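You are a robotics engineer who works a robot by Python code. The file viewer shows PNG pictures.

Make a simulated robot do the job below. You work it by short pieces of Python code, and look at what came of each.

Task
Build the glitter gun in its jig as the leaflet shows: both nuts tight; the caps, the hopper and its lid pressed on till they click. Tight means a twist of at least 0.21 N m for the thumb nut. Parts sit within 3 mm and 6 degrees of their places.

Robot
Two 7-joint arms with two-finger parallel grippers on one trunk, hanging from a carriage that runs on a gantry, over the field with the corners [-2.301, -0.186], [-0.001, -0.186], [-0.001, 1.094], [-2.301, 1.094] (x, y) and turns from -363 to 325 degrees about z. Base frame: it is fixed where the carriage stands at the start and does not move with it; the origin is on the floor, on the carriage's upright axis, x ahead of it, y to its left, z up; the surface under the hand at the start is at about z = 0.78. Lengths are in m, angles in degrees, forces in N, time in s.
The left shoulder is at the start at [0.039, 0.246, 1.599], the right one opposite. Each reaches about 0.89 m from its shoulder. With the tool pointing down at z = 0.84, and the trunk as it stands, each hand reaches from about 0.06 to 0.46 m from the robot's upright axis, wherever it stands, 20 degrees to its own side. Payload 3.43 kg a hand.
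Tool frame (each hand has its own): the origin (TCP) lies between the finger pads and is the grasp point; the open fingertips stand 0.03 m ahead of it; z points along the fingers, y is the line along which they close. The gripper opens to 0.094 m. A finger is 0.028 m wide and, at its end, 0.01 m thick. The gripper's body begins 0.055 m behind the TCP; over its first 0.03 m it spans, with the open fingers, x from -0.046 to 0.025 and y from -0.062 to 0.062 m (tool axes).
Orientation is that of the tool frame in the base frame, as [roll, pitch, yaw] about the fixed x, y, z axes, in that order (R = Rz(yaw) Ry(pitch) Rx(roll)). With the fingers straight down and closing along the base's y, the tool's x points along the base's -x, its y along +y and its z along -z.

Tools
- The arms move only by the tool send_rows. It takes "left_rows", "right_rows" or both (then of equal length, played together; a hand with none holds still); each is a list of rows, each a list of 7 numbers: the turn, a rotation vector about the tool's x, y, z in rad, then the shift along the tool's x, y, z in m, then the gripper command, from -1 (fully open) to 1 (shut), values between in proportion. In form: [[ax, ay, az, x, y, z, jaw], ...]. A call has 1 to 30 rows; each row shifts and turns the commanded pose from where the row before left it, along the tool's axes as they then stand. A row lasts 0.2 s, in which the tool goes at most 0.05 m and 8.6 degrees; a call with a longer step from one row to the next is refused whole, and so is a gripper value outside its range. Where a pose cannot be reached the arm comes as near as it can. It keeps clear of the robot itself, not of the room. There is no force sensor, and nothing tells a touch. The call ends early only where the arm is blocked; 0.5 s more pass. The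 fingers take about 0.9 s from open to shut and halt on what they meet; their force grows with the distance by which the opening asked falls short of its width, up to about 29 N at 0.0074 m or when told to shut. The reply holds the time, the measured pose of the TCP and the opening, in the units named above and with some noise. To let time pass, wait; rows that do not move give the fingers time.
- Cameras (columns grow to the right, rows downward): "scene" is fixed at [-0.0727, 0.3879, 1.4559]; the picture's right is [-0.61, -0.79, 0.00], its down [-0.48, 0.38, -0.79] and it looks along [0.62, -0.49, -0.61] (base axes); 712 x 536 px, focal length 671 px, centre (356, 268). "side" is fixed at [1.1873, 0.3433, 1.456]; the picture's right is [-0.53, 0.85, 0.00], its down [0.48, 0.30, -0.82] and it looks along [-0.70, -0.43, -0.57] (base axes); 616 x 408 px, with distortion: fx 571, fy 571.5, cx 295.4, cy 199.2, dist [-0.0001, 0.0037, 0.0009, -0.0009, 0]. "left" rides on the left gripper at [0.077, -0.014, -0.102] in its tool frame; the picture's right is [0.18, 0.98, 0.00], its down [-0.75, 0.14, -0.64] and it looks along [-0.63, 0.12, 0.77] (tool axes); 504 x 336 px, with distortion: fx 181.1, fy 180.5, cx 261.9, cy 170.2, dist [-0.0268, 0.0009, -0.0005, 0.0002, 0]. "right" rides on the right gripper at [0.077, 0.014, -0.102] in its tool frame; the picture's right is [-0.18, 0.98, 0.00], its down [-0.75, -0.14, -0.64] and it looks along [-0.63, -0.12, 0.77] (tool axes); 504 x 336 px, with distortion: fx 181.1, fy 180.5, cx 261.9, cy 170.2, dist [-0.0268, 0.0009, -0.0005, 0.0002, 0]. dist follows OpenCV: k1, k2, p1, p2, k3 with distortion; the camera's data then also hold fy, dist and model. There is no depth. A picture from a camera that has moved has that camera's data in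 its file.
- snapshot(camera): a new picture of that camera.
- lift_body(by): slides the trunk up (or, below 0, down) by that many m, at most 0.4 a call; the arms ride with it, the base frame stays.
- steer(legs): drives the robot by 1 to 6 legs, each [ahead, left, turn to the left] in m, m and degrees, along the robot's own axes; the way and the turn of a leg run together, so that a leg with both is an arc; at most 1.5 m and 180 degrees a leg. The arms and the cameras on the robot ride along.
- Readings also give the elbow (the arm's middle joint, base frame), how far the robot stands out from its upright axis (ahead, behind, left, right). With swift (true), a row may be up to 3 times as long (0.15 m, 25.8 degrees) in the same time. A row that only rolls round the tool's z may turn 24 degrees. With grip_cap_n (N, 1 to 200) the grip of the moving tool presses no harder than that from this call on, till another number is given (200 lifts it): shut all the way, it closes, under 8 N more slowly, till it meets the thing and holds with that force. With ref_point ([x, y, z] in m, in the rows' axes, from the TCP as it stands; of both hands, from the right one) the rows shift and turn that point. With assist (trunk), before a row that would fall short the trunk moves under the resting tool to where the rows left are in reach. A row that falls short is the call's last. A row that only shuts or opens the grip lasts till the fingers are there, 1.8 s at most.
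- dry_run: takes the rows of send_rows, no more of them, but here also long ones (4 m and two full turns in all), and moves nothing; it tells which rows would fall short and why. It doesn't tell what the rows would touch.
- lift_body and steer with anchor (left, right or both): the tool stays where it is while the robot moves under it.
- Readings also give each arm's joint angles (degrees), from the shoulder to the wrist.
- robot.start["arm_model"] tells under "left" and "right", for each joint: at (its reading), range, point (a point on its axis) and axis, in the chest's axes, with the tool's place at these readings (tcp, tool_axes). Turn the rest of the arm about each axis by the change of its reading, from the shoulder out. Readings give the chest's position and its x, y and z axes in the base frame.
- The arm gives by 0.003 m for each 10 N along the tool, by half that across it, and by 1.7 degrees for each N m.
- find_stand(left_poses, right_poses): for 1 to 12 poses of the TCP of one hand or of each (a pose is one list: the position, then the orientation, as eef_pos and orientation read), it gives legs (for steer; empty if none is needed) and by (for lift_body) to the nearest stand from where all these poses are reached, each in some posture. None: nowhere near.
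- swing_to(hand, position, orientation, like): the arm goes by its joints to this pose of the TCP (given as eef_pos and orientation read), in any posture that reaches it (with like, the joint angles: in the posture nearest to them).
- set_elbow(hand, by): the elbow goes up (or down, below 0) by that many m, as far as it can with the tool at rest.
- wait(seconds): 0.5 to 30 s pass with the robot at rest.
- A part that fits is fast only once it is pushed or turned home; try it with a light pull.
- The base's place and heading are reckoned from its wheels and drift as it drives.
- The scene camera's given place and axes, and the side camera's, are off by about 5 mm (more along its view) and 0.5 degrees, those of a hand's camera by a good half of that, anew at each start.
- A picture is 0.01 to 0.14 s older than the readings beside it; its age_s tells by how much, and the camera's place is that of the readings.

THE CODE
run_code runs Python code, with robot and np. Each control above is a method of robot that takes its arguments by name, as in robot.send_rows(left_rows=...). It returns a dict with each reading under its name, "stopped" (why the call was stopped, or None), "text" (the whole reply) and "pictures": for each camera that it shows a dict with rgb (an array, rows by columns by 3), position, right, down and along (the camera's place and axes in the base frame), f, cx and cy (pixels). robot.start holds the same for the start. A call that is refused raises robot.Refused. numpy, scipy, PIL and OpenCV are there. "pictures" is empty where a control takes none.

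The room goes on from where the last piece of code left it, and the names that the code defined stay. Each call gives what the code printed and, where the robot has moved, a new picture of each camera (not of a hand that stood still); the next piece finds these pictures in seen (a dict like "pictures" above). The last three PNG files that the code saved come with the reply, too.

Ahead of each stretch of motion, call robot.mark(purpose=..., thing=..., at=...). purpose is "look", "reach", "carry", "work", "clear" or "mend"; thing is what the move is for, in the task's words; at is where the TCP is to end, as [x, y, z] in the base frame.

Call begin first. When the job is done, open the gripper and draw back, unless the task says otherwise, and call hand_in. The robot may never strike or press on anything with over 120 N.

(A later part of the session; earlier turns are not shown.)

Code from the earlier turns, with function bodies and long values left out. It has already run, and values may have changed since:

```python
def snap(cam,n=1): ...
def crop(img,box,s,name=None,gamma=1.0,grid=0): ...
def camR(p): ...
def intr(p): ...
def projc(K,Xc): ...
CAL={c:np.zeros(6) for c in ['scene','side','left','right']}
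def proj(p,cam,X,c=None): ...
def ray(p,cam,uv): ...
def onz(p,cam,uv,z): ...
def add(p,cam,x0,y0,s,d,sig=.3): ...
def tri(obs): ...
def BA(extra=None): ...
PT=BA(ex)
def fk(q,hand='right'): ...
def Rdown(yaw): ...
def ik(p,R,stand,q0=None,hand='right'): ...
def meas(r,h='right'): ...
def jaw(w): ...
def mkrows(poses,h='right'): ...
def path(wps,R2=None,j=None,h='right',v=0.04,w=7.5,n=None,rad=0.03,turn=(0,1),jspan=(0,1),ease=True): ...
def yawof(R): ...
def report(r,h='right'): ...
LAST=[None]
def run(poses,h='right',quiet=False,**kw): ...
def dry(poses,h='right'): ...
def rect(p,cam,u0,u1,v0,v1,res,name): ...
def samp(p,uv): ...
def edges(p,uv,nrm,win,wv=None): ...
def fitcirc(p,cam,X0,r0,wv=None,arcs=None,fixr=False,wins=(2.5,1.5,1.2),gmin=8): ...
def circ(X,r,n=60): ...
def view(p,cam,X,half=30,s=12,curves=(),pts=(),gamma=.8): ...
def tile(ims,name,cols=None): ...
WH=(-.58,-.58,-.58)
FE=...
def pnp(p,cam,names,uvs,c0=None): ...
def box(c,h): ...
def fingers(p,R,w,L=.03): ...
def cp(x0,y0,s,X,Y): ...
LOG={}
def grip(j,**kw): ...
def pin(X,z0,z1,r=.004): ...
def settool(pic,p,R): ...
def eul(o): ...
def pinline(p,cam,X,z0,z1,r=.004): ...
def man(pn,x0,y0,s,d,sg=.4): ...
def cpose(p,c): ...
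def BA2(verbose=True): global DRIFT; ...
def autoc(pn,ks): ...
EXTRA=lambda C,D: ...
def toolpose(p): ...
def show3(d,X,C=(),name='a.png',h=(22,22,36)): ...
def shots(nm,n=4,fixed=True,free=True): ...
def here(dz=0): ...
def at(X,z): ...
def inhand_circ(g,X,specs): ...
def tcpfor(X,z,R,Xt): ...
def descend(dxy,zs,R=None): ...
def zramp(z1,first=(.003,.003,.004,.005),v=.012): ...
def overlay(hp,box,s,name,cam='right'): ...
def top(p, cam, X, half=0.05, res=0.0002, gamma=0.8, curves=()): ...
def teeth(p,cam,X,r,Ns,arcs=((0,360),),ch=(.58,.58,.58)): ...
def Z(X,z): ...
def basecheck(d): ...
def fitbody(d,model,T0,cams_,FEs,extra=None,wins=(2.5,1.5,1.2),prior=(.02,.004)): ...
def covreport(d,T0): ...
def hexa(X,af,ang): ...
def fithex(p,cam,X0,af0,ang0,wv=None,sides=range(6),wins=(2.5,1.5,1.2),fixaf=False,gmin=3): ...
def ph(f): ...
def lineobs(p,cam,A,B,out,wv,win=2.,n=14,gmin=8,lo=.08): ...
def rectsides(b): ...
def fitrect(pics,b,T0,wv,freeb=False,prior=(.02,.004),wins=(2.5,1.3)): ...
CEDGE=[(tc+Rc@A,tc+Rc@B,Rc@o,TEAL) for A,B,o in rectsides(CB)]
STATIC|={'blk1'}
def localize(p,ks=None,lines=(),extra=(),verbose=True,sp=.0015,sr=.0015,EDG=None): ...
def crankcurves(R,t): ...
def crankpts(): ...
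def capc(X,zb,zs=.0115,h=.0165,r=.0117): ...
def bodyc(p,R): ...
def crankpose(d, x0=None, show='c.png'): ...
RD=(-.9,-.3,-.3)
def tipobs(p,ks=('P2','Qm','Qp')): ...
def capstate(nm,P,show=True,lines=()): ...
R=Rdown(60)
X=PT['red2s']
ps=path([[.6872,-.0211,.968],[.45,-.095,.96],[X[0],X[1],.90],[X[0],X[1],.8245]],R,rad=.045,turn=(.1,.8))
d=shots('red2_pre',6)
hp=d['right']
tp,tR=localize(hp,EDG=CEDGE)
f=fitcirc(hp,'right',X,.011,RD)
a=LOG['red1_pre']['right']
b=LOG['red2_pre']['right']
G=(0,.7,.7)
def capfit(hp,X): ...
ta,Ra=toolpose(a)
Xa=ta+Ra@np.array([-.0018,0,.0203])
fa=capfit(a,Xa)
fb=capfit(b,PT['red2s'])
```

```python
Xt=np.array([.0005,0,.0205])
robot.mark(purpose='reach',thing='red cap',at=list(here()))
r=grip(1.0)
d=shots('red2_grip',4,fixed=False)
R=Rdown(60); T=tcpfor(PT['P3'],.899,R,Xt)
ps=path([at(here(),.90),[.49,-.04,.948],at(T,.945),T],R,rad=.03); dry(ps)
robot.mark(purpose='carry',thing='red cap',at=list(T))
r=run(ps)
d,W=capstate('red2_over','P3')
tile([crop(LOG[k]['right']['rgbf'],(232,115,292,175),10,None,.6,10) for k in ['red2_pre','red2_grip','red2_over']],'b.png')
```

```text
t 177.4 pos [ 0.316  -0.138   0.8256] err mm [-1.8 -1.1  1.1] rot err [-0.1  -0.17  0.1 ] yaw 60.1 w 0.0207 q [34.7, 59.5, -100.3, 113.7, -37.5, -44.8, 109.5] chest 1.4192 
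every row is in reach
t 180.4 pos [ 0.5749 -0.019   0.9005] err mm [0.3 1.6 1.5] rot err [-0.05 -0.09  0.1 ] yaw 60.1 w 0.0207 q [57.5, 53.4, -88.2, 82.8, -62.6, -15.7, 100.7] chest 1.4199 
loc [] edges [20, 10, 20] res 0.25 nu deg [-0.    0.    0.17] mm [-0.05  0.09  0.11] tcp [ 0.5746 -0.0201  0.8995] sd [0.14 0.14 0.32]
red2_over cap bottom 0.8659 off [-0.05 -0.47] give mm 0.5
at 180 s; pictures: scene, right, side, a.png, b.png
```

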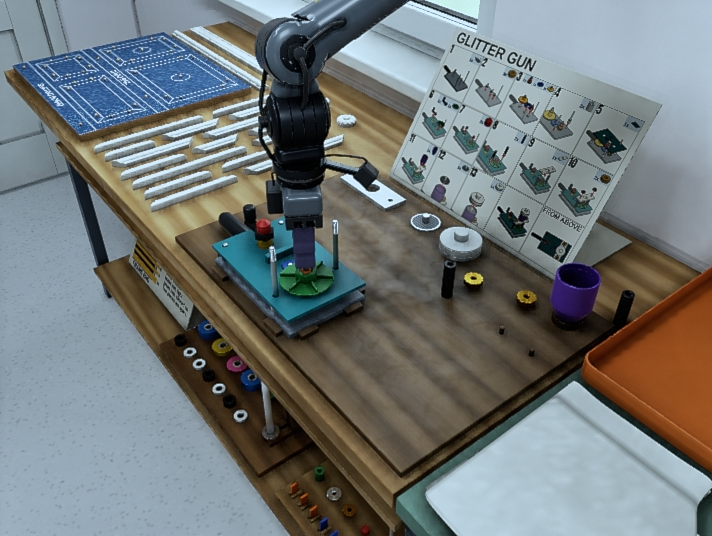

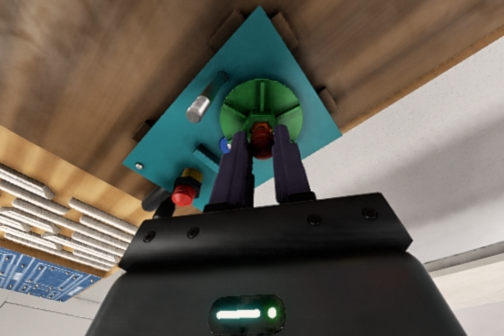

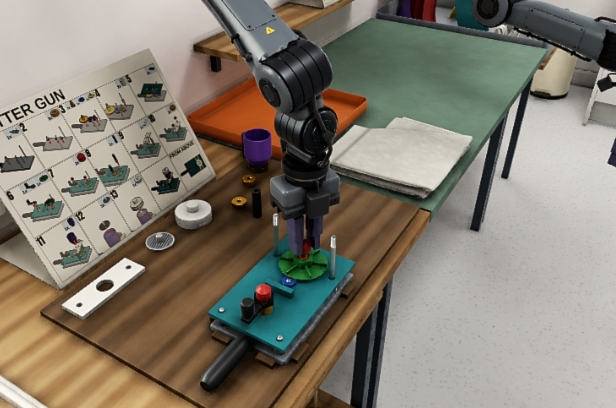

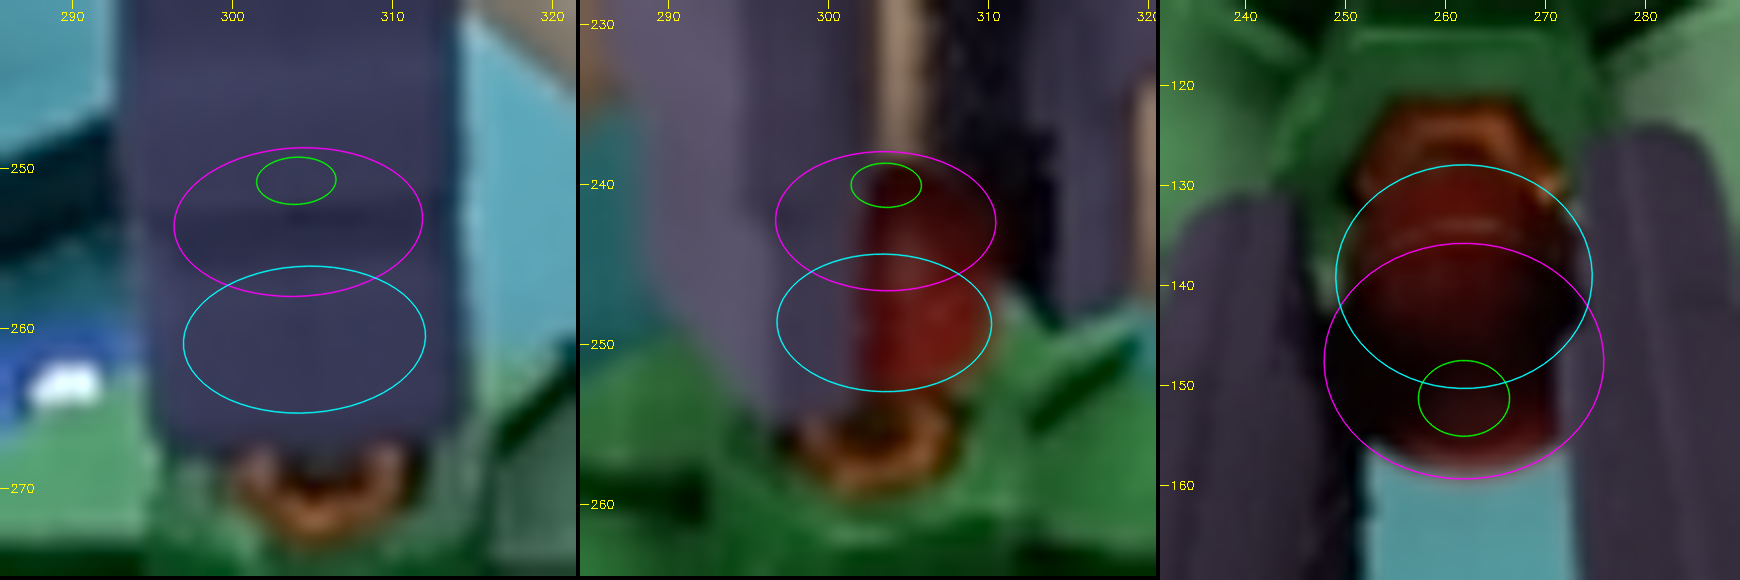

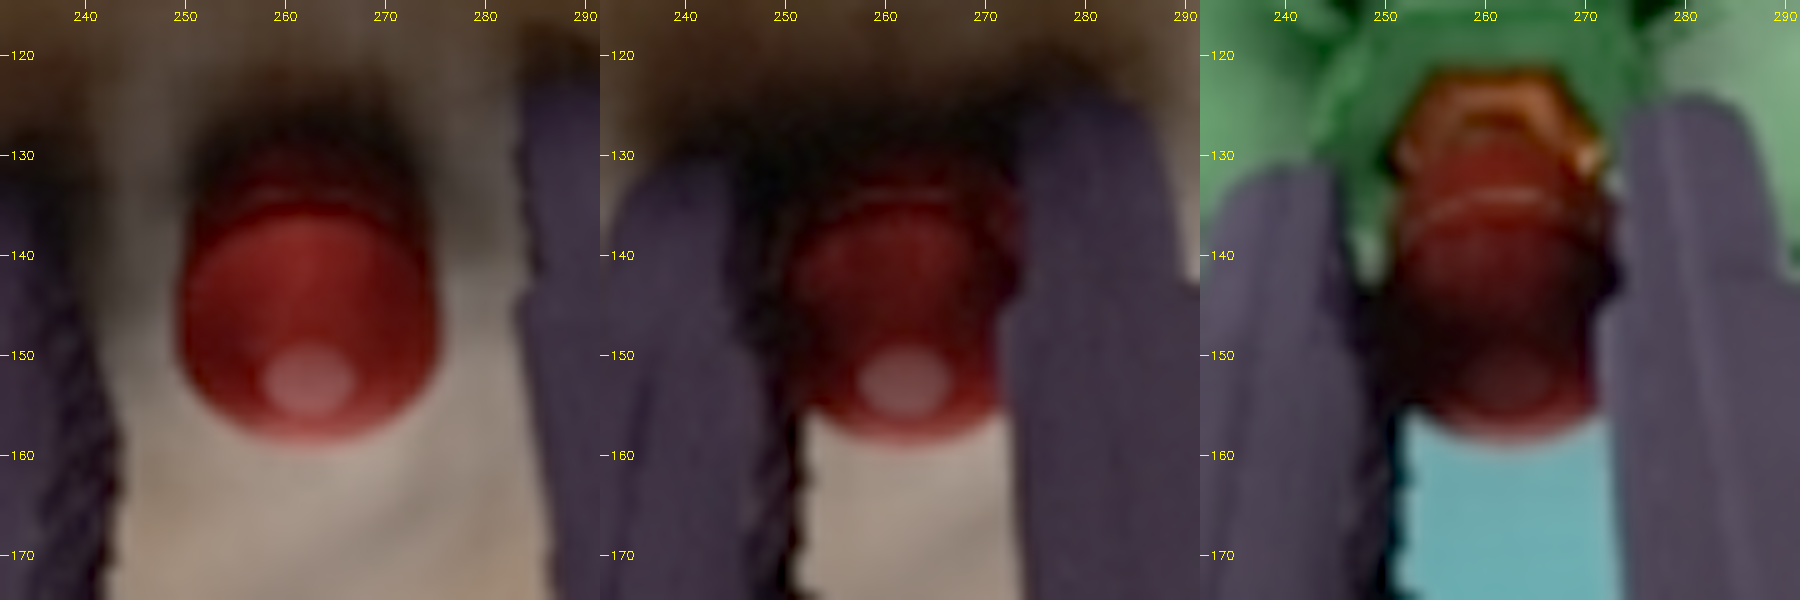

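```python
robot.mark(purpose='work',thing='red cap',at=list(at(here(),.886)))
r=run(descend([-.0001,-.0003],[.8965,.894,.8915,.8885]))
d,W=capstate('red2_a','P3',show=False)
give=toolpose(d['right'])[0][2]-here()[2]
if give<.0025:
    r=run(descend([0,0],[.8855,.882,.879,.8772,.8772]))
    d,W=capstate('red2_b','P3')
```

```text
t 181.6 pos [ 0.5726 -0.0208  0.8904] err mm [-1.9  0.1  1.9] rot err [-0.01 -0.22 -0.  ] yaw 60.0 w 0.0207 q [56.5, 52.8, -88.5, 81.4, -61.3, -15.7, 99.8] chest 1.4199 
loc [] edges [20, 10, 20] res 0.24 nu deg [-0.    0.    0.22] mm [ 0.08 -0.76 -0.16] tcp [ 0.5741 -0.0216  0.8888] sd [0.12 0.13 0.3 ]
red2_a cap bottom 0.8552 off [0.42 1.05] give mm 0.3
t 182.7 pos [ 0.5728 -0.0211  0.8853] err mm [-1.7 -0.2  8.1] rot err [0.  0.  0.1] yaw 60.1 w 0.0206 q [56.1, 52.3, -88.4, 80.6, -60.9, -15.5, 99.2] chest 1.42 
loc [] edges [20, 20] res 0.23 nu deg [0.   0.   0.25] mm [-0.13 -0.74  0.04] tcp [ 0.574  -0.0217  0.8793] sd [0.16 0.21 4.  ]
red2_b cap bottom 0.8456 off [0.66 1.09] give mm 2.1
at 183 s; pictures: scene, right, side, a.png
```

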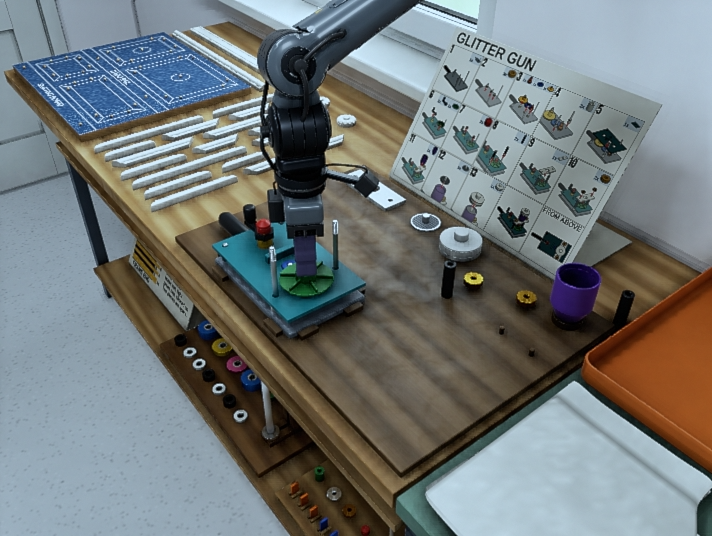

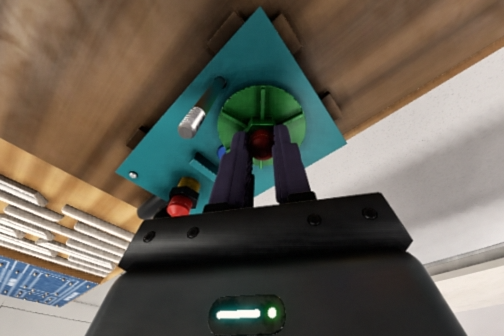

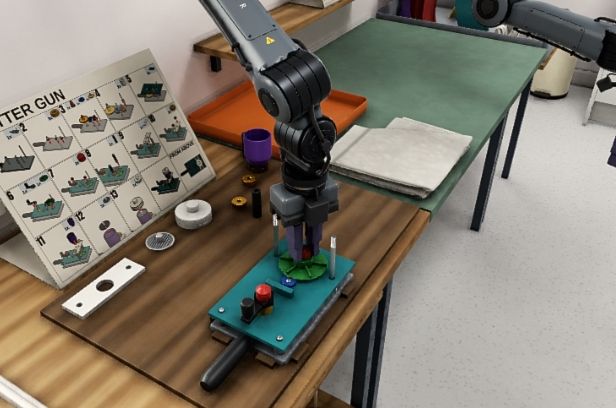

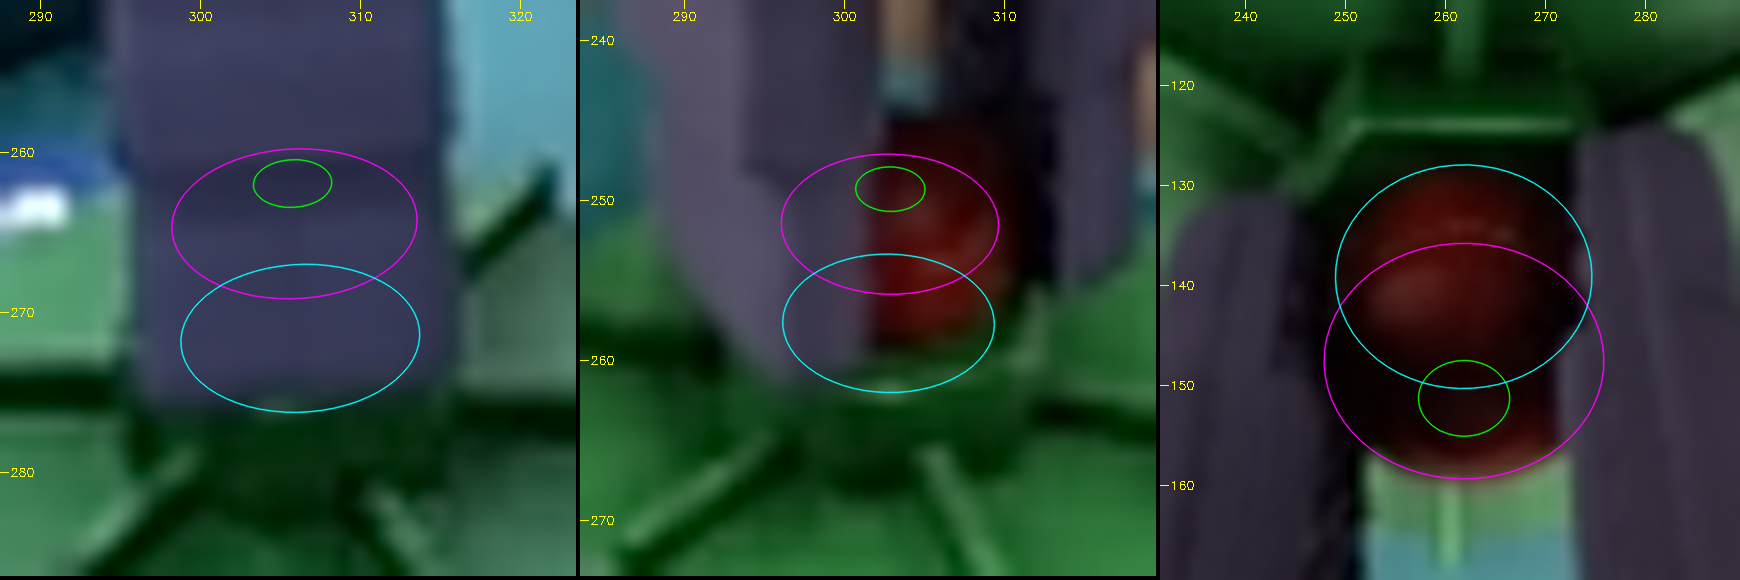

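```python
robot.mark(purpose='work',thing='red cap',at=list(at(here(),.890)))
r=run(descend([0,0],[.881,.884]))
r=run(descend([0,0],[.8842,.8842,.8842,.8842,.886,.888,.890]),grip_cap_n=3)
d,W=capstate('red2_pull','P3',show=False)
ks=['red2_a','red2_b','red2_pull']
tile([view(LOG[k]['side'],'side',PT['P3']+[0,0,0],20,14) for k in ks]+[crop(LOG[k]['right']['rgbf'],(234,112,290,168),10,None,.6,10) for k in ks],'a.png',cols=3)
```

```text
t 183.3 pos [ 0.5727 -0.0211  0.8852] err mm [-1.8 -0.2  1.2] rot err [ 0.04 -0.14  0.1 ] yaw 60.1 w 0.0207 q [56.1, 52.5, -88.3, 80.8, -60.9, -15.7, 99.4] chest 1.4195 
t 185.4 pos [ 0.5721 -0.022   0.8902] err mm [-2.4 -1.1  0.2] rot err [0.  0.  0.1] yaw 60.1 w 0.0218 q [56.4, 52.8, -88.0, 81.4, -61.6, -15.7, 99.6] chest 1.4199 
loc [] edges [20, 10, 20] res 0.24 nu deg [-0.    0.    0.15] mm [ 0.13 -0.33 -0.28] tcp [ 0.5741 -0.0215  0.8898] sd [0.12 0.13 0.31]
red2_pull cap bottom 0.8561 off [0.57 0.91] give mm -0.2
at 185 s; pictures: scene, right, side, a.png
```

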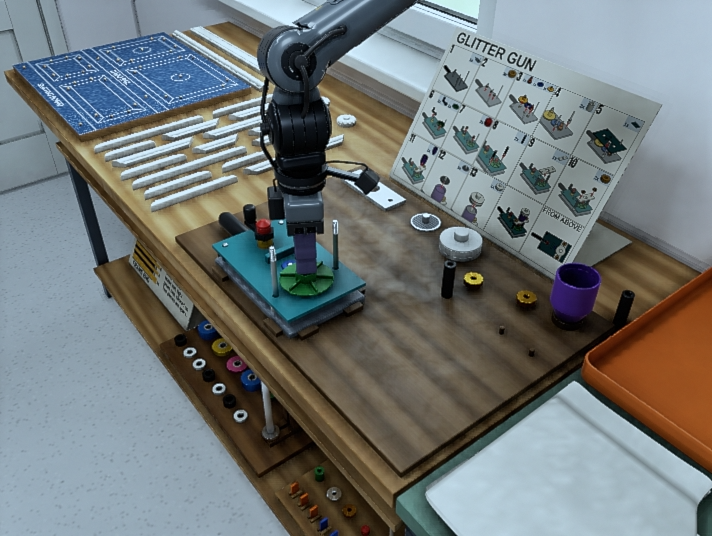

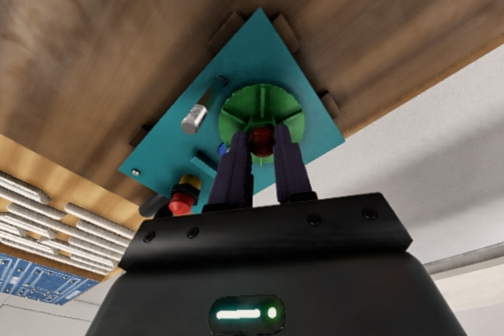

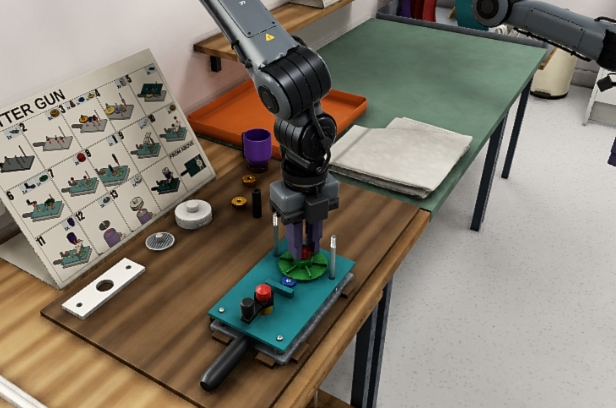

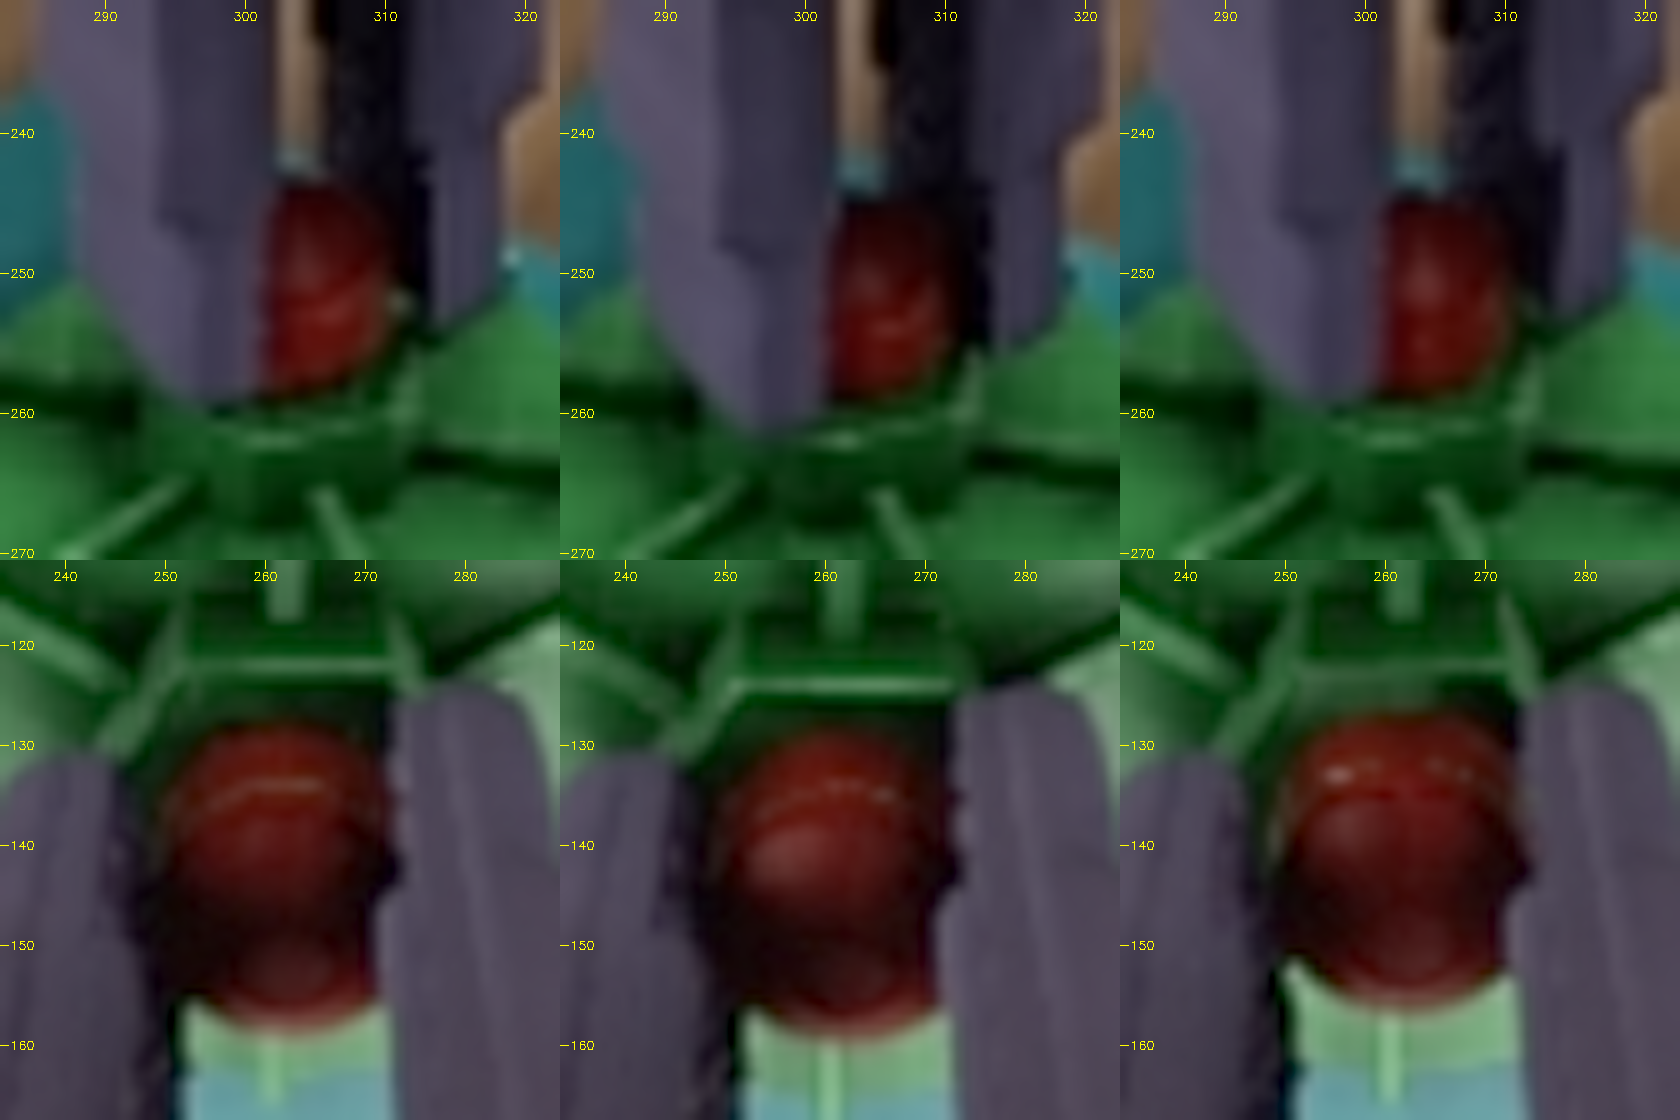

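```python
d=LOG['red2_pull']
Xb1=PT['blk1']; Xb2=np.array([.263,-.364,.838])
ims=[]
for X in [Xb1,Xb2]:
    for c in ['scene','side']:
        ims.append(view(d[c],c,X-[0,0,.03],30,7,[circ(X,.0085),circ(X,.0047),circ(X-[0,0,.06],.0085)],gamma=.55))
tile(ims,'a.png',cols=4)
am=robot.start['arm_model']['right']; print(am)
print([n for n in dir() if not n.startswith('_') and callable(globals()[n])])
```

```text
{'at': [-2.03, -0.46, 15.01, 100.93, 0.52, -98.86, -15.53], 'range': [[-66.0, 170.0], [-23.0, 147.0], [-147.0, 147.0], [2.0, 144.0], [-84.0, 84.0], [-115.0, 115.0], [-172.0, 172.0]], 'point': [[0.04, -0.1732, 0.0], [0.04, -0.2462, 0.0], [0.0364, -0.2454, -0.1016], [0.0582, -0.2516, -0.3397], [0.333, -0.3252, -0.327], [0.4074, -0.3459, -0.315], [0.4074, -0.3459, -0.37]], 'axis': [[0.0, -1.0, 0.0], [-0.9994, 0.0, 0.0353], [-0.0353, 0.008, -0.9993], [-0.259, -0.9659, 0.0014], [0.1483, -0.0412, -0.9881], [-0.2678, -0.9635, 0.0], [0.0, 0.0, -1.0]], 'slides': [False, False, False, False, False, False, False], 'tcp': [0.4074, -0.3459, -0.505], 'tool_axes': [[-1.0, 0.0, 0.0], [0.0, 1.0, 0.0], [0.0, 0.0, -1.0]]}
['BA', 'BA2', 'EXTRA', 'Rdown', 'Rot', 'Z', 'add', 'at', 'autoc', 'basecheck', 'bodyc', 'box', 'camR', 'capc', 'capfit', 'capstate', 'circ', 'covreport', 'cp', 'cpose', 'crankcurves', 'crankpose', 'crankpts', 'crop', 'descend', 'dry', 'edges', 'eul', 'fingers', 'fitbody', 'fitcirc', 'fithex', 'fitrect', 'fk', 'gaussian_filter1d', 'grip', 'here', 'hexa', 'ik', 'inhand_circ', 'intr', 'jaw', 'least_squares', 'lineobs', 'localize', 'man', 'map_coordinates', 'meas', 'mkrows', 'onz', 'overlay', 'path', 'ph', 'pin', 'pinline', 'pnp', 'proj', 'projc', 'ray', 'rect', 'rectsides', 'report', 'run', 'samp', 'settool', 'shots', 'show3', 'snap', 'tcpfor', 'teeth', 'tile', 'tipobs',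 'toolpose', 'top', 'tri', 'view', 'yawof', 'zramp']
at 185 s; pictures: a.png
```

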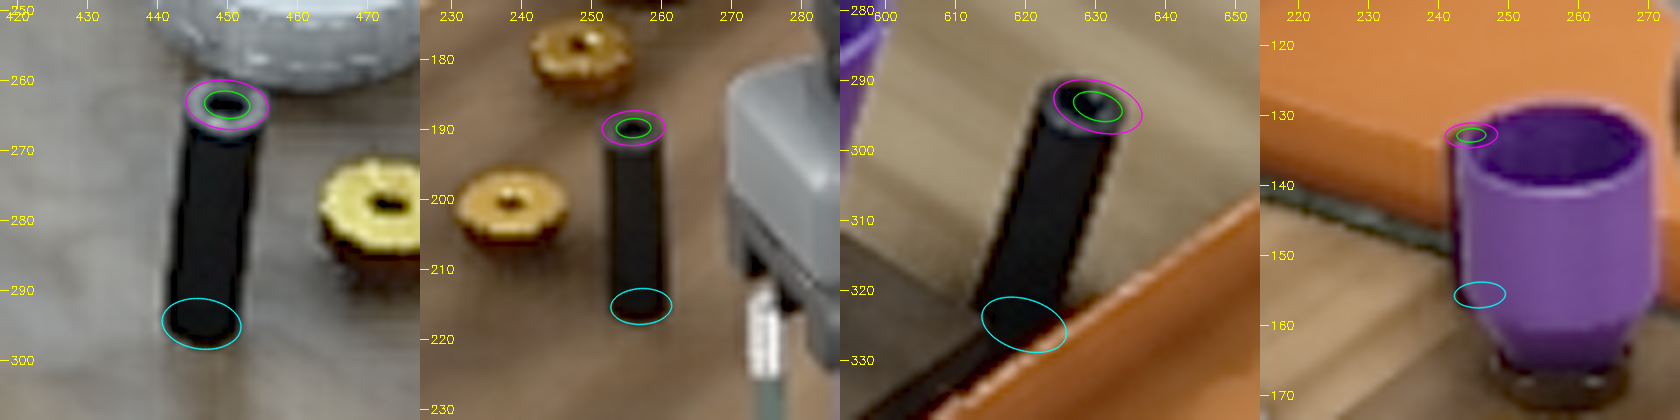

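```python
for k in LOG:
    hp=LOG[k]['right']; R,t=cpose(hp,CAL['right']); Xc=(Xb2-t)@R
    if Xc[2]>.02:
        u=proj(hp,'right',Xb2)[0]
        if 3<u[0]<500 and 3<u[1]<300 and np.hypot(*Xc[:2])/Xc[2]<2: print(k,u.round(1),np.linalg.norm(Xc).round(3))
crop(d['scene']['rgbf'],(520,230,712,400),6,'a.png',.6,10);
```

```text
at 185 s; pictures: a.png
```

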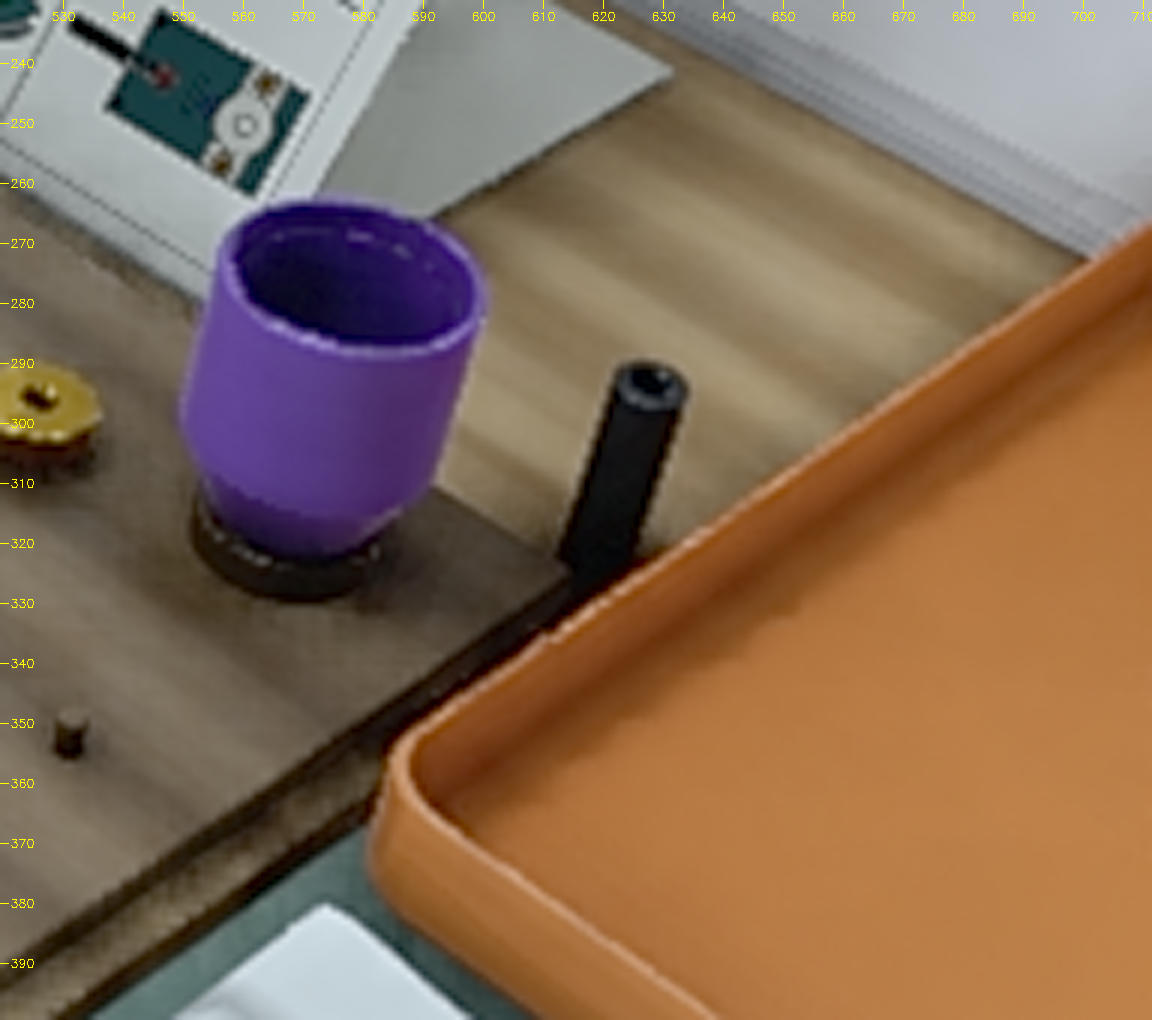

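```python
sc=snap('scene',8); sd=snap('side',8)
for z in [.837,.839,.841,.851]:
    f=fitcirc(sc,'scene',onz(sc,'scene',np.array([[627.6,294.]]),z)[0],.0047,(.58,.58,.58),gmin=4)
    X=f['X']; print(z,X,f['r'],f['inl'],'side px of left edge',proj(sd,'side',X+[.0085*.53,-.0085*.85,0])[0])
q0=LAST[0]['right_joint angles']
tests={'blk1':([.457,-.1965,.853],60),'blk1up':([.457,-.1965,.92],60),'rod':([.574,-.074,.99],60),'rodp':([.574,.032,.99],60),'blk2':([.266,-.363,.841],130),'blk2up':([.266,-.363,.95],130),'blk2_45':([.266,-.363,.841],45),'bridge':([.7586,-.2936,.823],0),'nut2':([.372,-.277,.825],60),'hop':([.31,-.296,.88],60),'hopup':([.31,-.296,.95],60),'hopover':([.574,-.021,1.03],60),'lidover':([.574,-.021,1.05],60)}
for cz in [1.42,1.47,1.53]:
    print(cz)
    for k,(p,y) in tests.items():
        q,e=ik(p,Rdown(y),(-.0043,-.0806,45.46,cz),q0); print('  ',k,q.round(0),round(e,1))
crop(sd['rgbf'],(225,115,285,175),14,'a.png',.6,10);
```

```text
Traceback (most recent call last):
  File "code91", line 5, in <module>
    X=f['X']; print(z,X,f['r'],f['inl'],'side px of left edge',proj(sd,'side',X+[.0085*.53,-.0085*.85,0])[0])
      ~^^^^^
TypeError: 'NoneType' object is not subscriptable
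at 185 s; pictures: none, as the robot has not moved
```

```python
for z in [.837,.839,.841,.851]:
    X=onz(sc,'scene',np.array([[627.7,294.]]),z)[0]
    print(z,X,'side px of left edge',proj(sd,'side',X+[.0085*.53,-.0085*.85,0])[0])
q0=LAST[0]['right_joint angles']
tests={'blk1':([.457,-.1965,.853],60),'blk1up':([.457,-.1965,.92],60),'rod':([.574,-.074,.99],60),'rodp':([.574,.032,.99],60),'blk2':([.266,-.363,.841],130),'blk2up':([.266,-.363,.95],130),'blk2_45':([.266,-.363,.841],45),'bridge':([.7586,-.2936,.823],0),'nut2':([.372,-.277,.825],60),'hop':([.31,-.296,.88],60),'hopup':([.31,-.296,.95],60),'hopover':([.574,-.021,1.03],60),'lidover':([.574,-.021,1.05],60)}
for cz in [1.42,1.47,1.53]:
    print(cz)
    for k,(p,y) in tests.items():
        q,e=ik(p,Rdown(y),(-.0043,-.0806,45.46,cz),q0); print('  ',k,q.round(0),round(e,1))
X=onz(sc,'scene',np.array([[627.7,294.]]),.839)[0]
tile([view(p,c,X-[0,0,.03],26,14,[circ(X,.0083),circ(X,.0047),circ(X-[0,0,.06],.0083)],gamma=.5) for p,c in [(sc,'scene'),(sd,'side')]],'a.png')
```

```text
0.837 0.2653234702973913 side px of left edge [467.4217 414.5746]
0.839 0.26422423158147 side px of left edge [467.0328 414.2953]
0.841 0.26312499286554863 side px of left edge [466.6449 414.0168]
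0.851 0.25762879928594196 side px of left edge [464.7214 412.6358]
1.42
   blk1 [ 41.  75. -98. 107. -38. -25.  96.] 0.0
   blk1up [ 47.  83. -95. 118. -47. -25. 101.] 0.0
   rod [ 62.  68. -84. 100. -72. -14. 105.] 0.0
   rodp [ 67.  51. -84.  87. -76. -14. 109.] 0.0
   blk2 [  21.   80. -125.  117.   16.  -36.    2.] 0.0
   blk2up [  24.  100. -126.  136.   14.  -36.   -9.] 0.0
   blk2_45 [  16.   80. -119.  117.   15.  -36.   86.] 0.0
   bridge [  50.   45. -128.   17.  -25.   42.  145.] 0.0
   nut2 [  31.   78. -108.  112.  -15.  -31.   87.] 0.0
   hop [  29.   86. -113.  126.   -7.  -40.   82.] 0.0
   hopup [  35.   98. -114.  138.  -15.  -40.   82.] 0.0
   hopover [ 68.  61. -82.  98. -80. -12. 111.] 0.0
   lidover [ 70.  62. -82. 100. -82. -11. 112.] 0.0
1.47
   blk1 [ 38.  69. -99.  98. -32. -24.  93.] 0.0
   blk1up [ 43.  77. -97. 110. -40. -25.  97.] 0.0
   rod [ 58.  64. -86.  94. -65. -15. 101.] 0.0
   rodp [ 62.  48. -86.  81. -70. -15. 105.] 0.0
   blk2 [  23.   71. -128.  107.   16.  -34.    8.] 0.0
   blk2up [  21.   90. -123.  128.   16.  -37.   -4.] 0.0
   blk2_45 [  13.   73. -116.  107.   14.  -34.   90.] 0.0
   bridge [  42.   41. -142.   10.   -2.   44.  170.] 20.6
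   nut2 [  27.   71. -108.  102.  -12.  -28.   87.] 0.0
   hop [  25.   78. -113.  117.   -4.  -38.   83.] 0.0
   hopup [  30.   89. -114.  130.   -9.  -40.   81.] 0.0
   hopover [ 64.  59. -84.  93. -73. -14. 107.] 0.0
   lidover [ 65.  60. -84.  95. -76. -13. 109.] 0.0
1.53
   blk1 [  33.   60. -100.   85.  -26.  -20.   90.] 0.0
   blk1up [ 38.  70. -99. 100. -33. -24.  94.] 0.0
   rod [ 53.  60. -89.  85. -57. -15.  97.] 0.0
   rodp [ 58.  44. -88.  72. -63. -15. 100.] 0.0
   blk2 [  24.   60. -132.   94.   16.  -31.   17.] 0.0
   blk2up [  21.   80. -125.  117.   16.  -36.    2.] 0.0
   blk2_45 [   9.   64. -112.   94.   12.  -30.   94.] 0.0
   bridge [  38.   39. -139.   10.   -2.   37.  170.] 56.7
   nut2 [  23.   62. -107.   88.   -9.  -24.   87.] 0.0
   hop [  22.   69. -112.  104.   -2.  -34.   84.] 0.0
   hopup [  26.   79. -113.  119.   -4.  -38.   82.] 0.0
   hopover [ 59.  55. -87.  86. -65. -16. 102.] 0.0
   lidover [ 60.  56. -86.  88. -68. -15. 104.] 0.0
at 185 s; pictures: a.png
```

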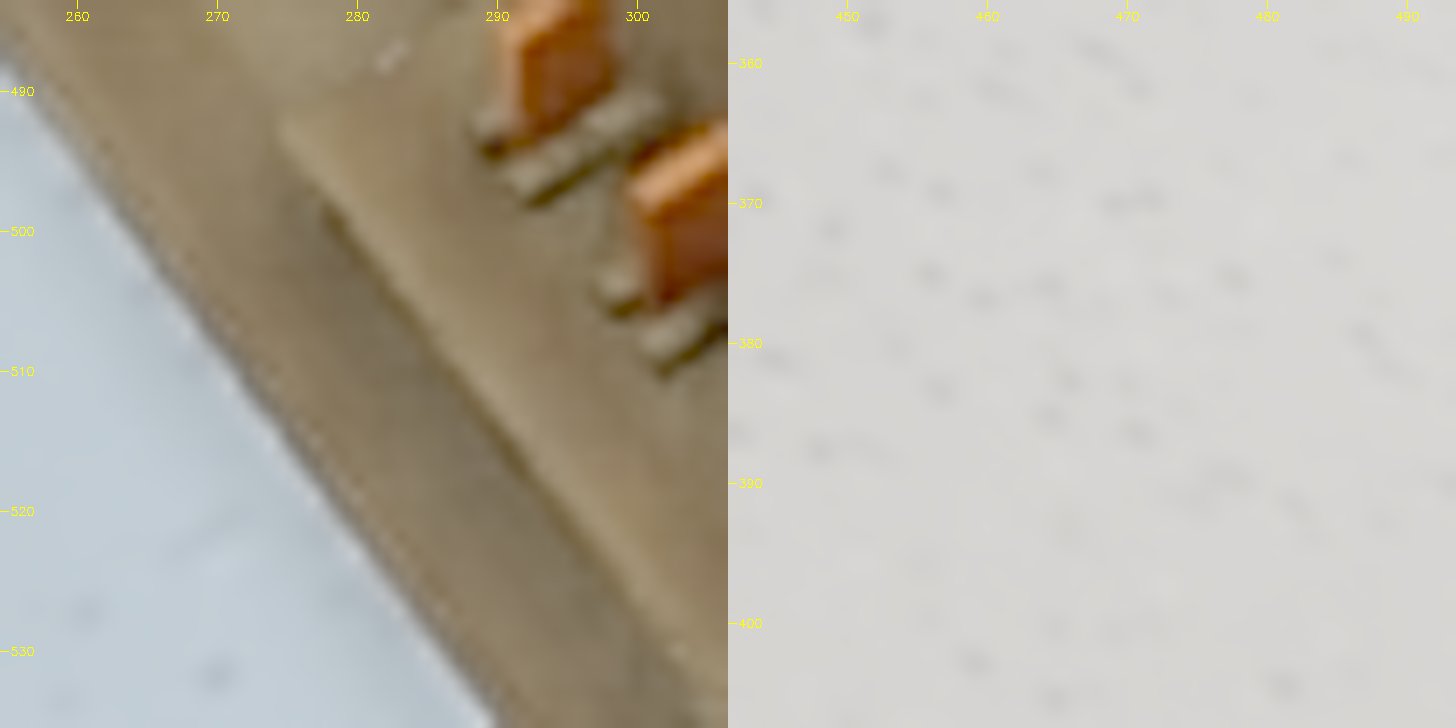

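```python
for z in [.837,.839,.841,.851]:
    X=np.ravel(onz(sc,'scene',np.array([[627.7,294.]]),z))
    print(z,X,'side px of left edge',proj(sd,'side',X+[.0085*.53,-.0085*.85,0])[0])
X=np.ravel(onz(sc,'scene',np.array([[627.7,294.]]),.839))
tile([view(p,c,X-[0,0,.03],26,14,[circ(X,.0083),circ(X,.0047),circ(X-[0,0,.06],.0083)],gamma=.5) for p,c in [(sc,'scene'),(sd,'side')]],'a.png')
crop(sd['rgbf'],(120,0,420,200),5,'b.png',.8,20)
# wall foot / table back edge and shelf ray
print('table back edge',[np.ravel(onz(sc,'scene',np.array([u]),.779)).round(3) for u in [(630.,236.),(700.,272.)]])
t,v=ray(sd,'side',np.array([[203.,50.]])); v=v[0]
for y in [-.35,-.4,-.45,-.5,-.55,-.6]: print((t+v*(y-t[1])/v[1]).round(3))
for u in [(584,357),(712,266)]: print('tray rim',np.ravel(onz(sc,'scene',np.array([u],float),.81)).round(3))
```

```text
0.837 [ 0.2653 -0.3617  0.837 ] side px of left edge [241.1401 133.8195]
0.839 [ 0.2642 -0.3592  0.839 ] side px of left edge [242.255  133.1152]
0.841 [ 0.2631 -0.3568  0.841 ] side px of left edge [243.3723 132.4094]
0.851 [ 0.2576 -0.3445  0.851 ] side px of left edge [248.9955 128.8572]
table back edge [array([ 0.388, -0.57 ,  0.779]), array([ 0.259, -0.574,  0.779])]
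[ 0.395 -0.35   1.076]
[ 0.338 -0.4    1.048]
[ 0.281 -0.45   1.021]
[ 0.223 -0.5    0.994]
[ 0.166 -0.55   0.966]
[ 0.109 -0.6    0.939]
tray rim [ 0.238 -0.237  0.81 ]
tray rim [ 0.241 -0.558  0.81 ]
at 185 s; pictures: a.png, b.png
```

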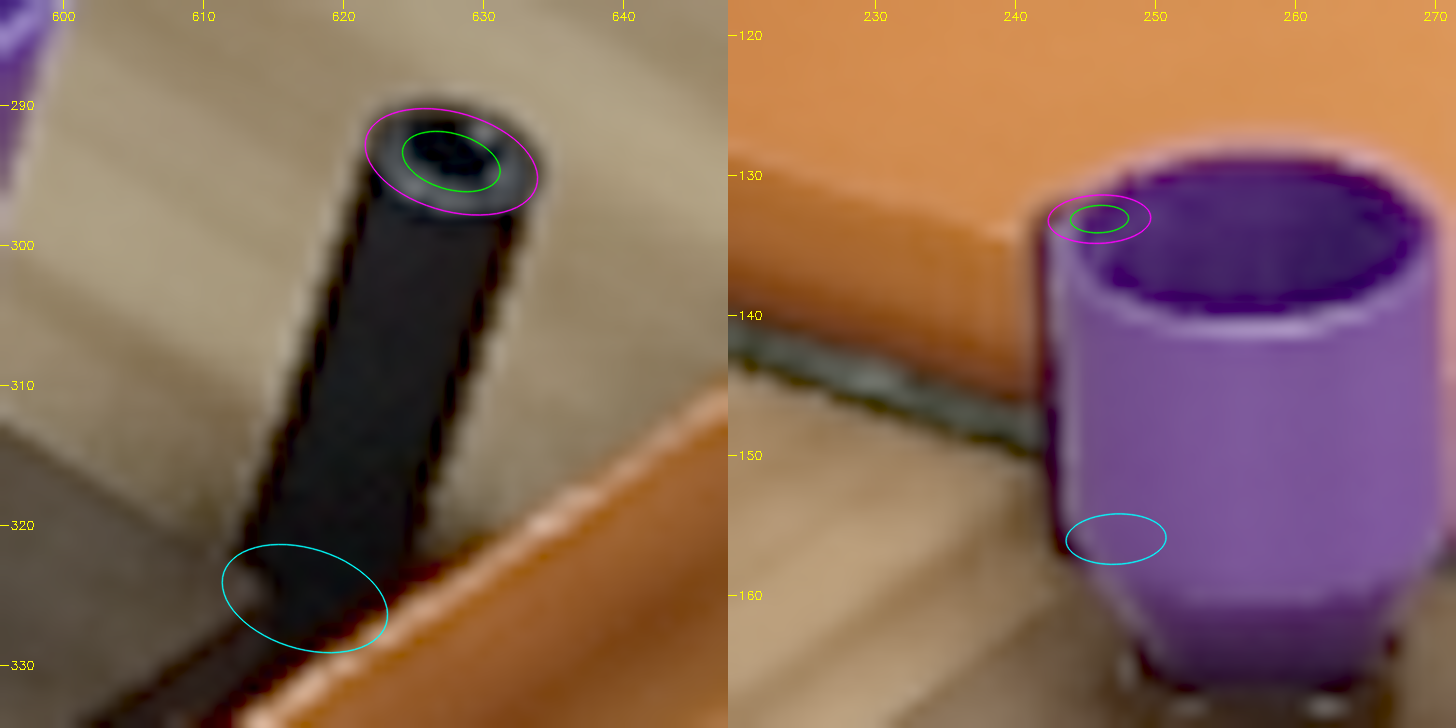

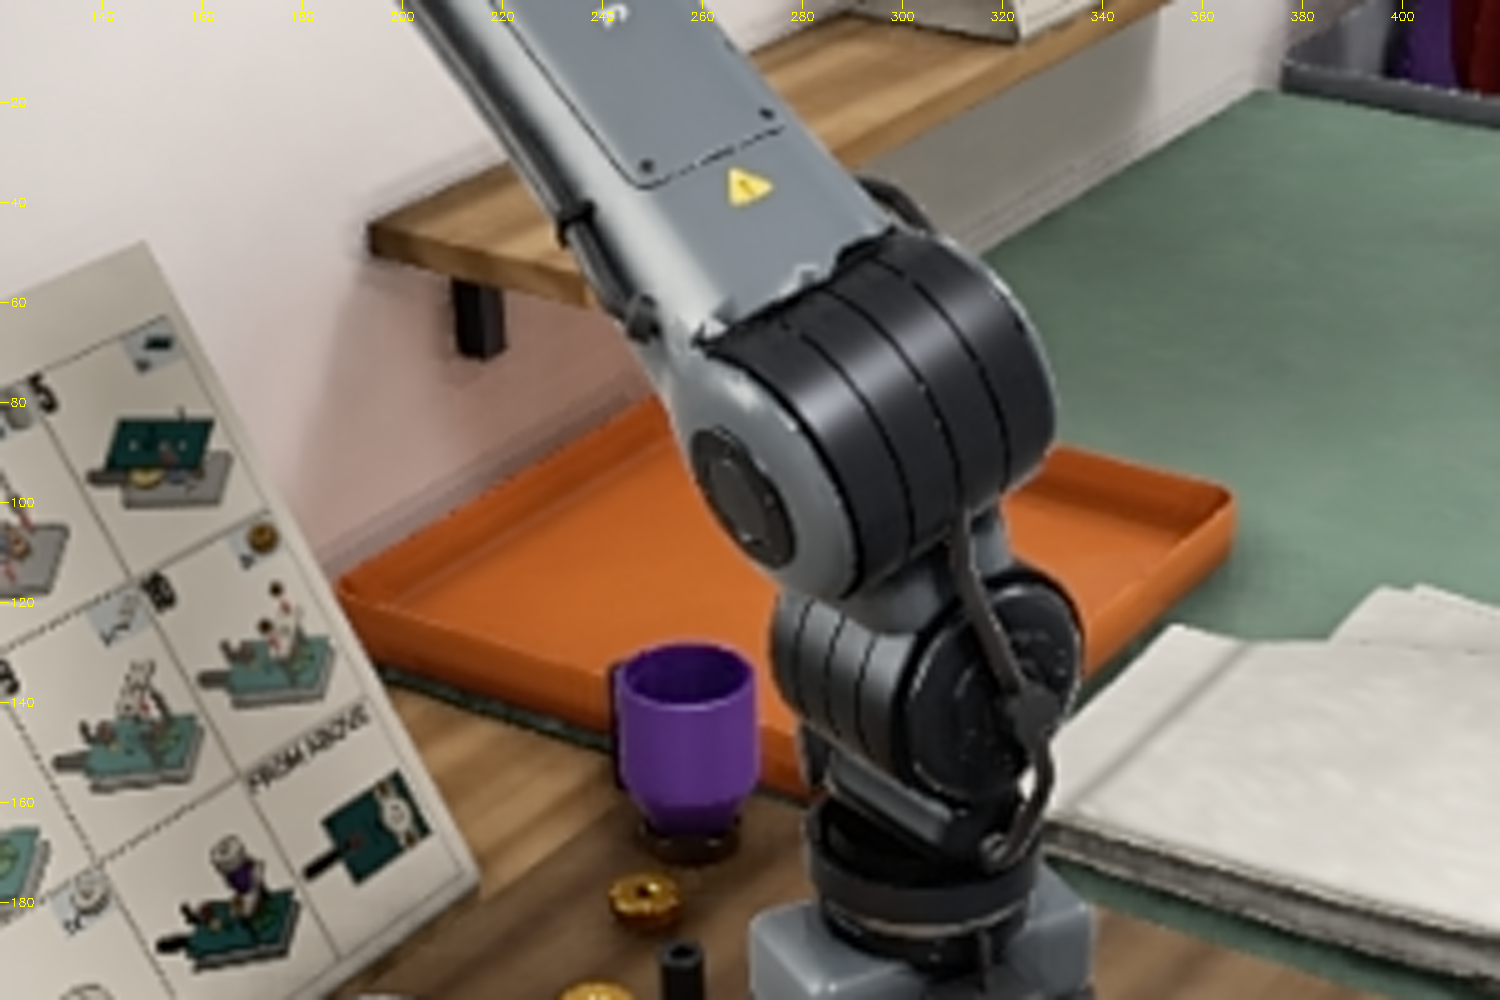

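```python
PT['blk2']=np.array([.2648,-.3604,.838])
s2=LOG['red1_now']['side']; s3=LOG['red2_pre']['side']
A=np.ravel(onz(sc,'scene',np.array([[712.,267.]]),.81))
C=[]
for z in [.80,.81,.82,.83]:
    a=np.ravel(onz(sc,'scene',np.array([[700.,274.5]]),z)); b=np.ravel(onz(sc,'scene',np.array([[600.,341.5]]),z)); print(z,a.round(4),b.round(4)); C.append(np.array([a+(b-a)*t for t in np.linspace(0,1.1,10)]))
tile([view(s3,'side',np.array([.24,-.36,.81]),70,6,C)],'a.png')
t,v=ray(sd,'side',np.array([[193.5,45.]])); v=v[0]
for y in [-.57,-.58,-.6,-.62]: print((t+v*(y-t[1])/v[1]).round(3))
crop(s2['rgbf'],(160,0,380,130),6,'b.png',.8,20);
```

```text
0.8 [ 0.2452 -0.5378  0.8   ] [ 0.2482 -0.2886  0.8   ]
0.81 [ 0.2404 -0.5236  0.81  ] [ 0.2433 -0.2781  0.81  ]
0.82 [ 0.2355 -0.5093  0.82  ] [ 0.2384 -0.2677  0.82  ]
0.83 [ 0.2306 -0.495   0.83  ] [ 0.2335 -0.2573  0.83  ]
[ 0.176 -0.57   0.978]
[ 0.165 -0.58   0.972]
[ 0.142 -0.6    0.962]
[ 0.12  -0.62   0.952]
at 185 s; pictures: a.png, b.png
```

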